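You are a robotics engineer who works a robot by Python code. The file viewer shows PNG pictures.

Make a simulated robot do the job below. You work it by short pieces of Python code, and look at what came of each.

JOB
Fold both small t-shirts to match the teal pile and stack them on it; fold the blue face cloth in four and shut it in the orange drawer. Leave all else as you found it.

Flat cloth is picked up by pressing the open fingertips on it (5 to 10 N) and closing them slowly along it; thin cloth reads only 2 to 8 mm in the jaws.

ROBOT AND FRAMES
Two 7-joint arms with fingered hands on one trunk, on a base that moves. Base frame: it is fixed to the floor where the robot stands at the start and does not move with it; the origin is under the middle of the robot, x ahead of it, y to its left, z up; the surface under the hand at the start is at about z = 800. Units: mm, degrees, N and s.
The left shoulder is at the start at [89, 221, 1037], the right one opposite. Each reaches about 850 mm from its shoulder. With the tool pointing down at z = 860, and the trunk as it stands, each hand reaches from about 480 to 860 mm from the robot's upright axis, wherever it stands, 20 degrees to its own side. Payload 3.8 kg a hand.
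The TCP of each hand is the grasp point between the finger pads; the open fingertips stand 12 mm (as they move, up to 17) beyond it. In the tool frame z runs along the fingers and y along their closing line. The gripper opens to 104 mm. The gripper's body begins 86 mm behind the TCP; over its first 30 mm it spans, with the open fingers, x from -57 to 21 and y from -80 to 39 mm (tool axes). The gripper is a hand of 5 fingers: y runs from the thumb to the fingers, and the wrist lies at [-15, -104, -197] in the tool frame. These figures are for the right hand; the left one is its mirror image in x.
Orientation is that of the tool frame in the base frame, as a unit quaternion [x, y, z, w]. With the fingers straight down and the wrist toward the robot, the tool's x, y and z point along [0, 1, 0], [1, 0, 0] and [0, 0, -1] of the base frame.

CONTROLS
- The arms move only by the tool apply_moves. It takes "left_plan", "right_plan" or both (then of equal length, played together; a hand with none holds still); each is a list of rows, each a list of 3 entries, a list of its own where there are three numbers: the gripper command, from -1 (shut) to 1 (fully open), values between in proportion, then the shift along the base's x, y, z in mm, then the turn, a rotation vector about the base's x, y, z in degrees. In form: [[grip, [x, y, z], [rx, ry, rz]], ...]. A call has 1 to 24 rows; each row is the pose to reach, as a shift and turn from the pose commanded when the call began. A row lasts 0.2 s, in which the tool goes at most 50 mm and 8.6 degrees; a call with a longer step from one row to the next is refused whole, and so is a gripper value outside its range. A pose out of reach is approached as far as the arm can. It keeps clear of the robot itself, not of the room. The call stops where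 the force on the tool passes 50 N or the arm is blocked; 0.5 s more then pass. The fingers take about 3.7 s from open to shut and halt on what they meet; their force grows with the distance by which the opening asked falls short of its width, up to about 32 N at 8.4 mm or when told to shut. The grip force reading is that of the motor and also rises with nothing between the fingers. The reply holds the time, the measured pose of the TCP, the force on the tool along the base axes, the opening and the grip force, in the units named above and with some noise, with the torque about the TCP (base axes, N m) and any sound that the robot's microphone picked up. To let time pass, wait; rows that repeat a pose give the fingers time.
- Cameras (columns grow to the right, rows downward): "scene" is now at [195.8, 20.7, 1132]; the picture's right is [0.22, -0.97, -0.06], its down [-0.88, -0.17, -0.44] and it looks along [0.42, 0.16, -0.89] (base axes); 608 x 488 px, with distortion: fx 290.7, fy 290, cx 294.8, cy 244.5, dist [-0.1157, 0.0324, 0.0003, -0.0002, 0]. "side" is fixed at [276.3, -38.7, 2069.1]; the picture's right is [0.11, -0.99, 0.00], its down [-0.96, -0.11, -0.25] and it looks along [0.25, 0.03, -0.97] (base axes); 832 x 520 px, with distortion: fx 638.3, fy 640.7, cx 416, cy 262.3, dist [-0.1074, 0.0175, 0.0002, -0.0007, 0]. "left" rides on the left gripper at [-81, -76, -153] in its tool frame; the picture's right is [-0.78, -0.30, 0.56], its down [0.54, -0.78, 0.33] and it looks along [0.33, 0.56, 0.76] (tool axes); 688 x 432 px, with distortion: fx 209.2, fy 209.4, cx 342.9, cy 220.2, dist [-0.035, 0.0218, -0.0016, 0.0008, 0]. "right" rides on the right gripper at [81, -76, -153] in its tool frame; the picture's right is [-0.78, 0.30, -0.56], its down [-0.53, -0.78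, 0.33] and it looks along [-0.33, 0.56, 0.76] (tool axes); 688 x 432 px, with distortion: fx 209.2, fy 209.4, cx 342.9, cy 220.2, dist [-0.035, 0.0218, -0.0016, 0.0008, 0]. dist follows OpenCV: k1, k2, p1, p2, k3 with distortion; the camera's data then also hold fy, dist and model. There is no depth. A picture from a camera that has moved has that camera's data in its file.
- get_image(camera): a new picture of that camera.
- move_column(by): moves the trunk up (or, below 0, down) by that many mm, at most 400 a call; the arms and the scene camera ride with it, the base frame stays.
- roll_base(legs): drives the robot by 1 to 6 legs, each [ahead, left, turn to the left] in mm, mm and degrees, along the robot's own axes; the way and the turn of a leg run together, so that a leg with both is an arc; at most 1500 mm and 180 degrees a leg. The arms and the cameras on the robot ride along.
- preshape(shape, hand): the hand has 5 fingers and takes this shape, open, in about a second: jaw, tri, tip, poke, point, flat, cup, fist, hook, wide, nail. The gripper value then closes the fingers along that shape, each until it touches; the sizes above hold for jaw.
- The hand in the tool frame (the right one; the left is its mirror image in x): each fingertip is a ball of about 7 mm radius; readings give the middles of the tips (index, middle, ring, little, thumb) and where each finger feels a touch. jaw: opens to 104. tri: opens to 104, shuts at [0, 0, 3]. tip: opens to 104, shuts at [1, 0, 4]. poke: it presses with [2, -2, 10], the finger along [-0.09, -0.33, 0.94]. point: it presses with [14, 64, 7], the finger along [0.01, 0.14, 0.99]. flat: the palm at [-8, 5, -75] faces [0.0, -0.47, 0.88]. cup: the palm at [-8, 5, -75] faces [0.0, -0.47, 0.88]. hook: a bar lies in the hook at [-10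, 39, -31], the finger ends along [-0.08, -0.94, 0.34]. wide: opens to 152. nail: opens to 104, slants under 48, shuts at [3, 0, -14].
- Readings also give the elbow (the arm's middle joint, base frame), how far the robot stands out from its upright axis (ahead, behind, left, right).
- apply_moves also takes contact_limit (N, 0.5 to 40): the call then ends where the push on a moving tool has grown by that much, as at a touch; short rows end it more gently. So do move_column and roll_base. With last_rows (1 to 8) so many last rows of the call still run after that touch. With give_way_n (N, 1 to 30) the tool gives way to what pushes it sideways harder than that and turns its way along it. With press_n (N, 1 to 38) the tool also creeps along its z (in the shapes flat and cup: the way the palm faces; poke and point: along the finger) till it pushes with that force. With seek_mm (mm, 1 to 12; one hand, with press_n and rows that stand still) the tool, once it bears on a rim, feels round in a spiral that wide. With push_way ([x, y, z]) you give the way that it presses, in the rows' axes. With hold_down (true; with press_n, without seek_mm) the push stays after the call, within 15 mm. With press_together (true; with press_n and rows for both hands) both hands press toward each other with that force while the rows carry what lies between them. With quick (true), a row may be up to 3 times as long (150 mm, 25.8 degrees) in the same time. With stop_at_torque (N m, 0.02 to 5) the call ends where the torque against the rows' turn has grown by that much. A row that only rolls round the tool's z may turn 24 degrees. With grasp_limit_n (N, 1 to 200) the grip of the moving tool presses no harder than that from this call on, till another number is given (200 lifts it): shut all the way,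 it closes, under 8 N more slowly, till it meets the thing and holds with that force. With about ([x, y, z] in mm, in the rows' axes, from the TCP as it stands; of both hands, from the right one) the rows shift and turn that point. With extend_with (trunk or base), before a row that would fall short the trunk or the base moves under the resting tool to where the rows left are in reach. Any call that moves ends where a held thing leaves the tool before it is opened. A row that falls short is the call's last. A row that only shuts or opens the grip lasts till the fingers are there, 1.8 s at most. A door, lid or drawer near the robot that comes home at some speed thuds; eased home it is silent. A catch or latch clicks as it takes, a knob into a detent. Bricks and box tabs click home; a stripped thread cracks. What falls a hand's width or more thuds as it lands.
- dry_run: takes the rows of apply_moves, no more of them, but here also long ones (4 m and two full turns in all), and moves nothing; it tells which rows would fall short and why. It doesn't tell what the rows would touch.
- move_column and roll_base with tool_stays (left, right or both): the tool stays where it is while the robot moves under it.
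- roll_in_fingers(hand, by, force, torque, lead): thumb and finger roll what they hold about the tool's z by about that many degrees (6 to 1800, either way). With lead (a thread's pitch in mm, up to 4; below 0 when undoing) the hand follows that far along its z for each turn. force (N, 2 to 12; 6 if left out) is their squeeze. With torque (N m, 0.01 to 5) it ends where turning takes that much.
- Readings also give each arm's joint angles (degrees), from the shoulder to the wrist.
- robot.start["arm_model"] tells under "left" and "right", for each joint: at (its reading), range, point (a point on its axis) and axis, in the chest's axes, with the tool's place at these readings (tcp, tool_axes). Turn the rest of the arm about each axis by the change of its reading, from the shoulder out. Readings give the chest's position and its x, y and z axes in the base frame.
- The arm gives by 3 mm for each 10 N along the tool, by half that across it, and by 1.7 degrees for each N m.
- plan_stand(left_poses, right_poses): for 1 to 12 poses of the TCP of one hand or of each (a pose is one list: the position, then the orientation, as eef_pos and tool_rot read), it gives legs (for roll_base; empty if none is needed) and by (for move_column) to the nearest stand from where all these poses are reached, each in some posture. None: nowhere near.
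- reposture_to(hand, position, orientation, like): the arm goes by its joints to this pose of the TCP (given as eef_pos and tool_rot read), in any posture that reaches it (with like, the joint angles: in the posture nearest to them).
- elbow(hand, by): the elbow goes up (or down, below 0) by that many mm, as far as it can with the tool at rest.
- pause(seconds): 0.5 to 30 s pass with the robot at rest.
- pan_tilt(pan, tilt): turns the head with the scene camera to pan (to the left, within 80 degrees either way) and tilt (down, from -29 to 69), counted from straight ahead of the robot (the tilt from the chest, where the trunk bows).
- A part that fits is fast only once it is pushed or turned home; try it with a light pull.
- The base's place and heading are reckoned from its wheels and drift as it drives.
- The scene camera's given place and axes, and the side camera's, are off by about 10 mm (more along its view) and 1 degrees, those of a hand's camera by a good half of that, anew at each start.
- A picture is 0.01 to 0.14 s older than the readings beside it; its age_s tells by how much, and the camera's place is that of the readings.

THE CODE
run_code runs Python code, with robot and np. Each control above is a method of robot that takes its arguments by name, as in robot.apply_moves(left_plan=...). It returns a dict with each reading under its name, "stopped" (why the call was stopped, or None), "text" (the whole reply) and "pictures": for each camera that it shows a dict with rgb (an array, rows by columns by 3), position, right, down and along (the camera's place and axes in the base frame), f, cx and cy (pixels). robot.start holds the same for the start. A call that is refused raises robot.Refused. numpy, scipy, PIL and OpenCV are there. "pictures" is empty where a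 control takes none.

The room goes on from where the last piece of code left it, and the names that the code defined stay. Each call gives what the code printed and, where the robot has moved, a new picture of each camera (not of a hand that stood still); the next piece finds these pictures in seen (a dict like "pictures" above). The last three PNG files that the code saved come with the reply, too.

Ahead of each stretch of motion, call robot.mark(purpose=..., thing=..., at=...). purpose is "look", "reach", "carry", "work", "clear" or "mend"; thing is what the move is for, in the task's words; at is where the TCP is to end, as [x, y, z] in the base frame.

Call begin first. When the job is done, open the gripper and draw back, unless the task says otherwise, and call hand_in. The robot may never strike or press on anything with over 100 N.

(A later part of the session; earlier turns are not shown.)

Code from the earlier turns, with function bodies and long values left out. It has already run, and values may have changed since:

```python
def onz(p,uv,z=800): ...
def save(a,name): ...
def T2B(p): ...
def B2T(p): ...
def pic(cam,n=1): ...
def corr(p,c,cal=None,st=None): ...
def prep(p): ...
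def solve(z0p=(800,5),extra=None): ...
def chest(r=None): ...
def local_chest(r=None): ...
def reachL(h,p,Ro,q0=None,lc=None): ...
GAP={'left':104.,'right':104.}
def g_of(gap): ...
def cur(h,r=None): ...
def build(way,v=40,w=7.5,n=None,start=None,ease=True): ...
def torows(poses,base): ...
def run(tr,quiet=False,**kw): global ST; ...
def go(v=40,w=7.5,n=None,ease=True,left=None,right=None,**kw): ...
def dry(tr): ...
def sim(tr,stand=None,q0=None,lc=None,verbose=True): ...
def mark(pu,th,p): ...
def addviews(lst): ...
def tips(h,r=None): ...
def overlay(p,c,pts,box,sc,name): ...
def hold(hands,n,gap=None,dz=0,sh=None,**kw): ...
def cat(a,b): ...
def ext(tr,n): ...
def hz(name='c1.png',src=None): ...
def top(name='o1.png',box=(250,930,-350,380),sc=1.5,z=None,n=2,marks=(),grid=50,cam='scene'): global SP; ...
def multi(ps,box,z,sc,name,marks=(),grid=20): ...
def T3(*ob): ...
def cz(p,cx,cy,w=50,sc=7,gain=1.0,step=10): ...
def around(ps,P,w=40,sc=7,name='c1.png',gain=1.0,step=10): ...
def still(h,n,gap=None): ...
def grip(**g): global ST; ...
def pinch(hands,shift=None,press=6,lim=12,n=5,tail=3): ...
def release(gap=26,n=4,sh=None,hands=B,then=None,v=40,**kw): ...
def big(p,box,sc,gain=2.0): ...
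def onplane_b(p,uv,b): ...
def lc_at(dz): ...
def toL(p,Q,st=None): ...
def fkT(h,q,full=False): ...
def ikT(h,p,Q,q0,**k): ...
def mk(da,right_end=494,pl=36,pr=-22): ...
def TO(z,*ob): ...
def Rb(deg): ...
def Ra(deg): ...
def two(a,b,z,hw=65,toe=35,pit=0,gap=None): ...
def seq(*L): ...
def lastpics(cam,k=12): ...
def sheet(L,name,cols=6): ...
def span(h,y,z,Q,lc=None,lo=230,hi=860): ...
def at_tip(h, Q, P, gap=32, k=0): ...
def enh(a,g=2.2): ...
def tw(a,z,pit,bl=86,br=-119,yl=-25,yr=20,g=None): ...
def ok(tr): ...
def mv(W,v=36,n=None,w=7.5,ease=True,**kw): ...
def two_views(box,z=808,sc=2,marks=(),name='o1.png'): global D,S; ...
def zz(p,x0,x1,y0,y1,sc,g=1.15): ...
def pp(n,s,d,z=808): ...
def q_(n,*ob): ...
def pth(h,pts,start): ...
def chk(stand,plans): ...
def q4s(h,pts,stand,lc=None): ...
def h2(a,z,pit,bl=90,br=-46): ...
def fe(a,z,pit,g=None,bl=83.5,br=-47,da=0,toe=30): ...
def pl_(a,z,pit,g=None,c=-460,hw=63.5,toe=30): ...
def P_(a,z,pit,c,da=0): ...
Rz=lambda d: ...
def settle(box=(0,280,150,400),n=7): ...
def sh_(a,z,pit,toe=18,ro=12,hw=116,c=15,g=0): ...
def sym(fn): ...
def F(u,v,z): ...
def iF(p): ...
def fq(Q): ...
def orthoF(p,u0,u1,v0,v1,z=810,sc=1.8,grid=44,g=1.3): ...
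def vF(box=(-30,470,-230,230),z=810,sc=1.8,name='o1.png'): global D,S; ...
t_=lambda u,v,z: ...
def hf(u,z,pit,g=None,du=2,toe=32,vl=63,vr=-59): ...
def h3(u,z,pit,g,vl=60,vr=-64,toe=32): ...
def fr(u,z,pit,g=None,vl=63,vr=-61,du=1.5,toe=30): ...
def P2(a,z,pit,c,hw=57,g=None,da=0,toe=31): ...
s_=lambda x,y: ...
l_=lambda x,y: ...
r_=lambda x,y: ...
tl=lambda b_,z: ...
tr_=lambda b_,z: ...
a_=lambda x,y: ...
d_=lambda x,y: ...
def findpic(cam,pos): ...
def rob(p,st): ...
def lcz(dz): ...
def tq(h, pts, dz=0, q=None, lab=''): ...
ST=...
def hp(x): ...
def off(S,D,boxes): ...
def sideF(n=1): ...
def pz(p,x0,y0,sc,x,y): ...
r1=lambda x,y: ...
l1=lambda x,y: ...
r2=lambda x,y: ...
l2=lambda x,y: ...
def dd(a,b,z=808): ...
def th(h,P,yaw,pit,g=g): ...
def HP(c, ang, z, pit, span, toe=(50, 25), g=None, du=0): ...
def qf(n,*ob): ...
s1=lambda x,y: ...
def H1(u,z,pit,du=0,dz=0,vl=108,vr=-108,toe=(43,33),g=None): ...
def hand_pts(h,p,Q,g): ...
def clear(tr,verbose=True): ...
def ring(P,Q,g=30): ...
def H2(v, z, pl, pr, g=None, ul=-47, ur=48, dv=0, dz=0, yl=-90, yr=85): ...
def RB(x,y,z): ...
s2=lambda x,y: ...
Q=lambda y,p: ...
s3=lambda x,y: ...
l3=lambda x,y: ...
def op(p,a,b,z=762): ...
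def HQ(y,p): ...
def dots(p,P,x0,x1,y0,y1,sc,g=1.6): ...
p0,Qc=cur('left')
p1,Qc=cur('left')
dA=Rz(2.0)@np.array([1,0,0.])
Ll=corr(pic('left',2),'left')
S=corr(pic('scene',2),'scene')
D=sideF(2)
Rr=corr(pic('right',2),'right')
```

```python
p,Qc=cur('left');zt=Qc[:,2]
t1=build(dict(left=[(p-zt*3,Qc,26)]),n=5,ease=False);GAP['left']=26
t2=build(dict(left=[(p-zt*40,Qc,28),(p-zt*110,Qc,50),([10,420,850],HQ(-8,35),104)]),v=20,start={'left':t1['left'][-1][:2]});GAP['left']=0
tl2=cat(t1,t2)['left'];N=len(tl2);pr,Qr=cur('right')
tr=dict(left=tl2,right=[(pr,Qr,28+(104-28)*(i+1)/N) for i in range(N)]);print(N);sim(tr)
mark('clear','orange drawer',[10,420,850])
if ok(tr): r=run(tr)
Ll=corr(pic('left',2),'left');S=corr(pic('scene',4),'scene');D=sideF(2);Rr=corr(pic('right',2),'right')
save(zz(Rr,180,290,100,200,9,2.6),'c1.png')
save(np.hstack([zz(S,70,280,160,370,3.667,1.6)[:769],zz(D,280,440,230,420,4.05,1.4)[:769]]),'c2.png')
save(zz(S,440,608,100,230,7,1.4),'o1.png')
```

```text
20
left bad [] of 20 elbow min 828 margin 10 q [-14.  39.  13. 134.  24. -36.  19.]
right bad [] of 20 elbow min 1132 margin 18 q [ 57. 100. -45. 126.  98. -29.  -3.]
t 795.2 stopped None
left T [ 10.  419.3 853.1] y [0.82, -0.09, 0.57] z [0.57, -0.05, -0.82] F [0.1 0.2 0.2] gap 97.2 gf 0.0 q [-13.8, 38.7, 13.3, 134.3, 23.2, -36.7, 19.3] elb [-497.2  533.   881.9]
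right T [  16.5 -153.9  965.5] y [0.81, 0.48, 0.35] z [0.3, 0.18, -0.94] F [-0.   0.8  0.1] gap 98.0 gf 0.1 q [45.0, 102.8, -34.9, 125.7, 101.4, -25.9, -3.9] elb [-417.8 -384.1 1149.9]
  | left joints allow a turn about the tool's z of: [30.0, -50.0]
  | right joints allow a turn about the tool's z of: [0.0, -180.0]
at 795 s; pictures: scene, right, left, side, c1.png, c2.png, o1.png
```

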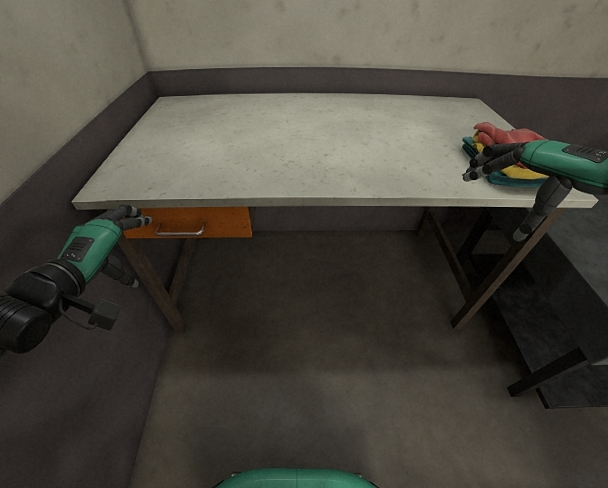

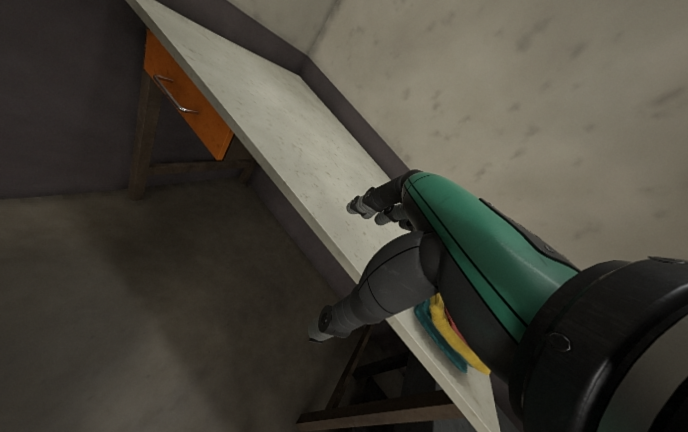

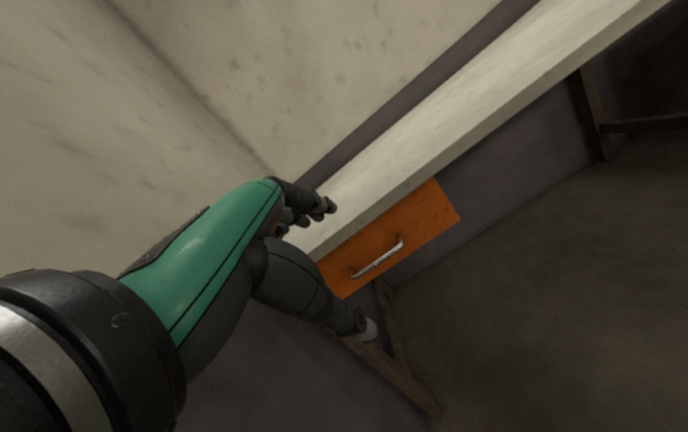

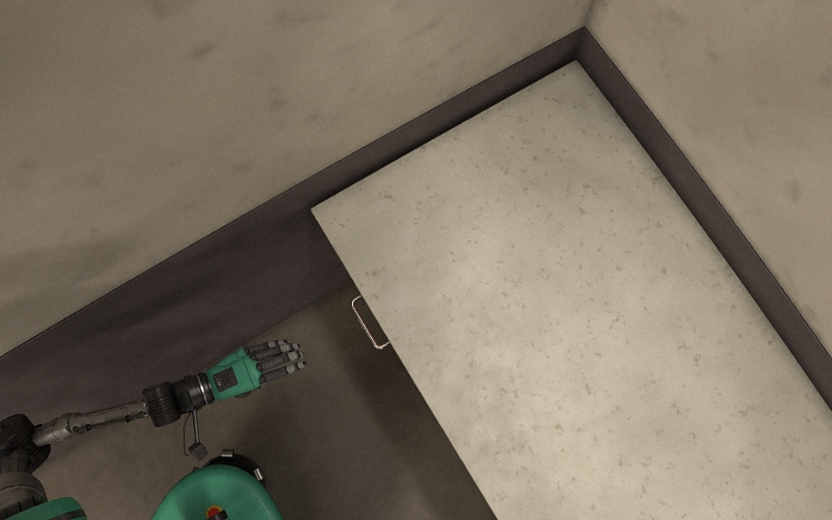

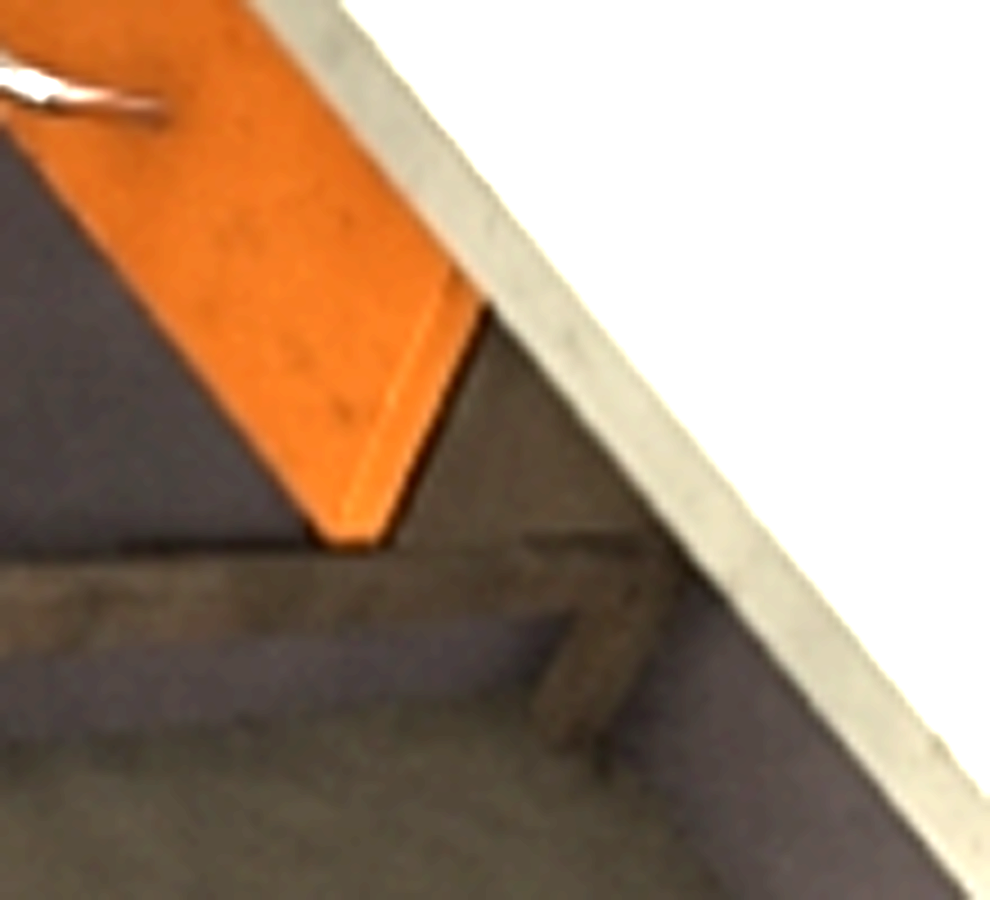

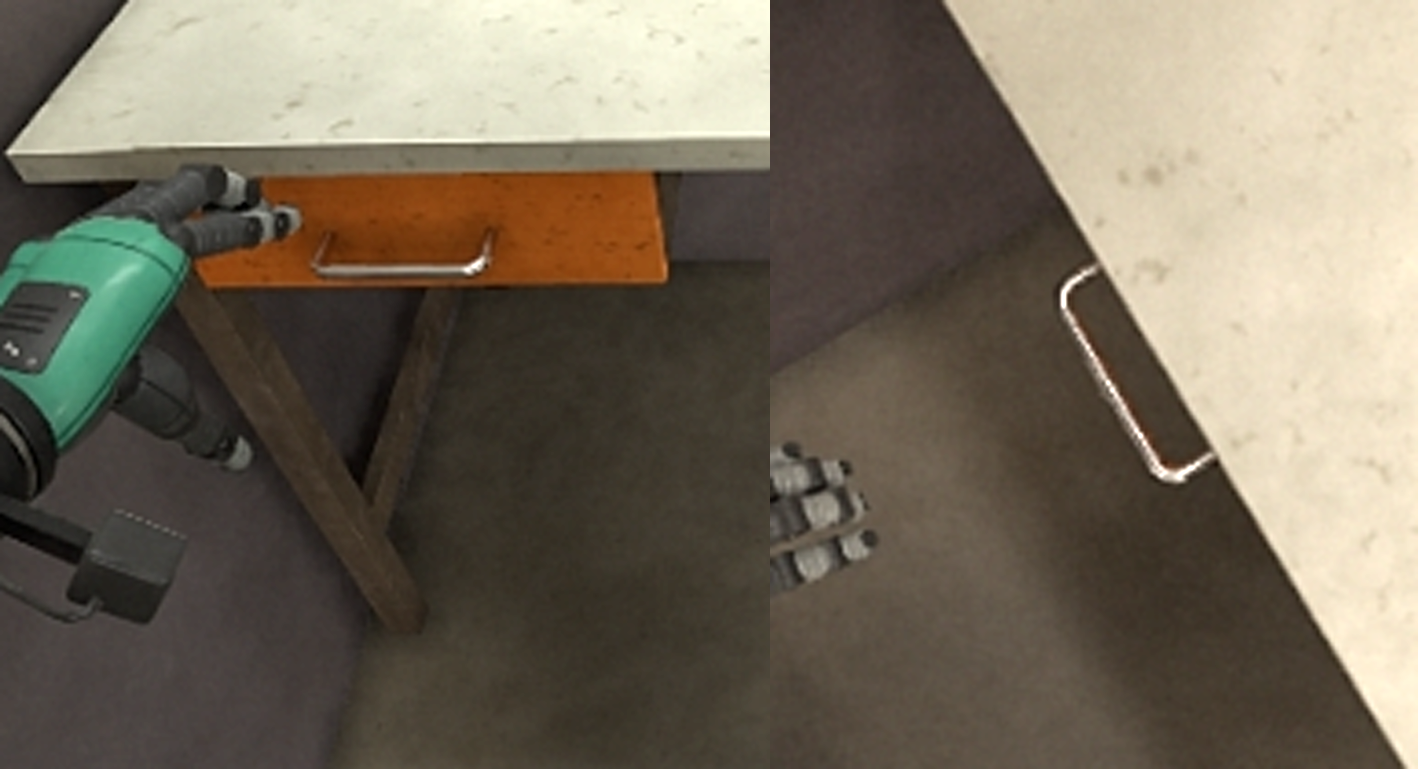

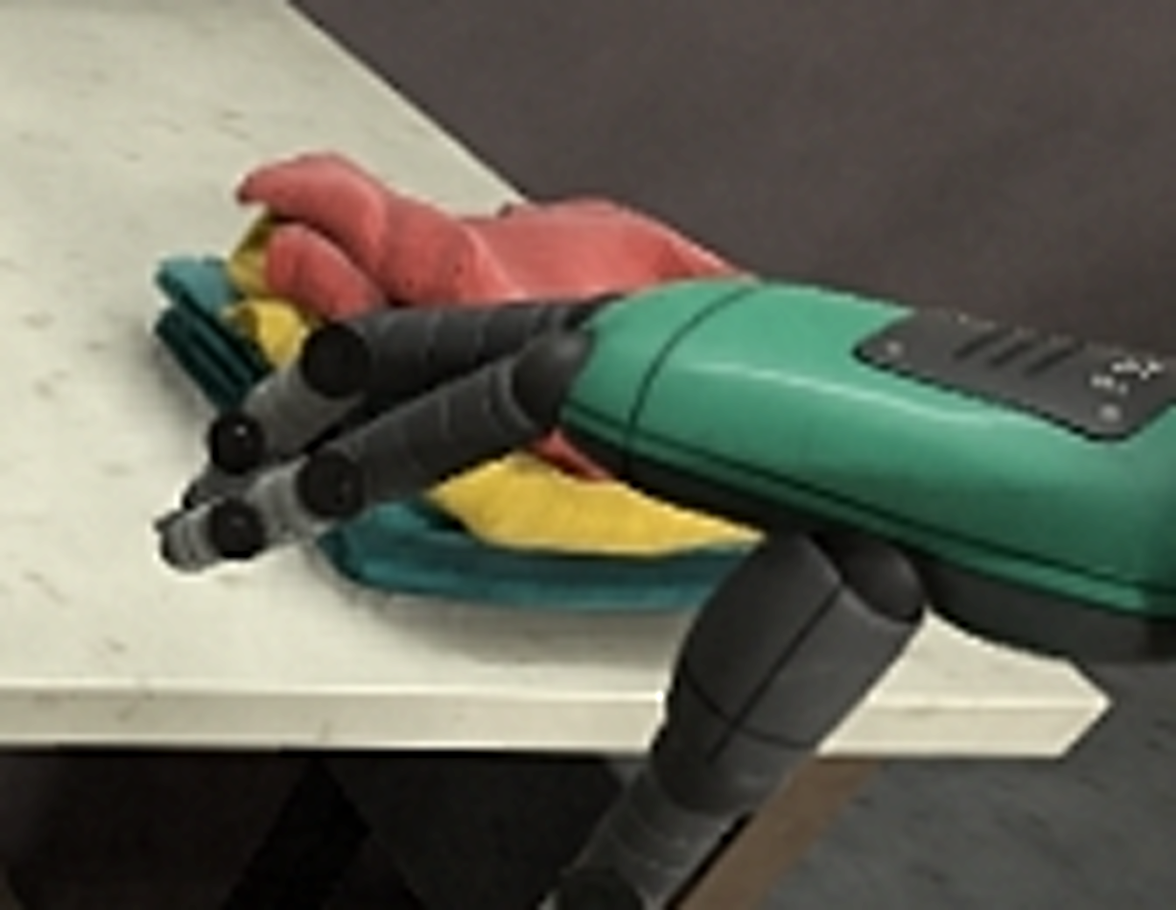

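Request:
hand_in()

```text
Handed in.
```

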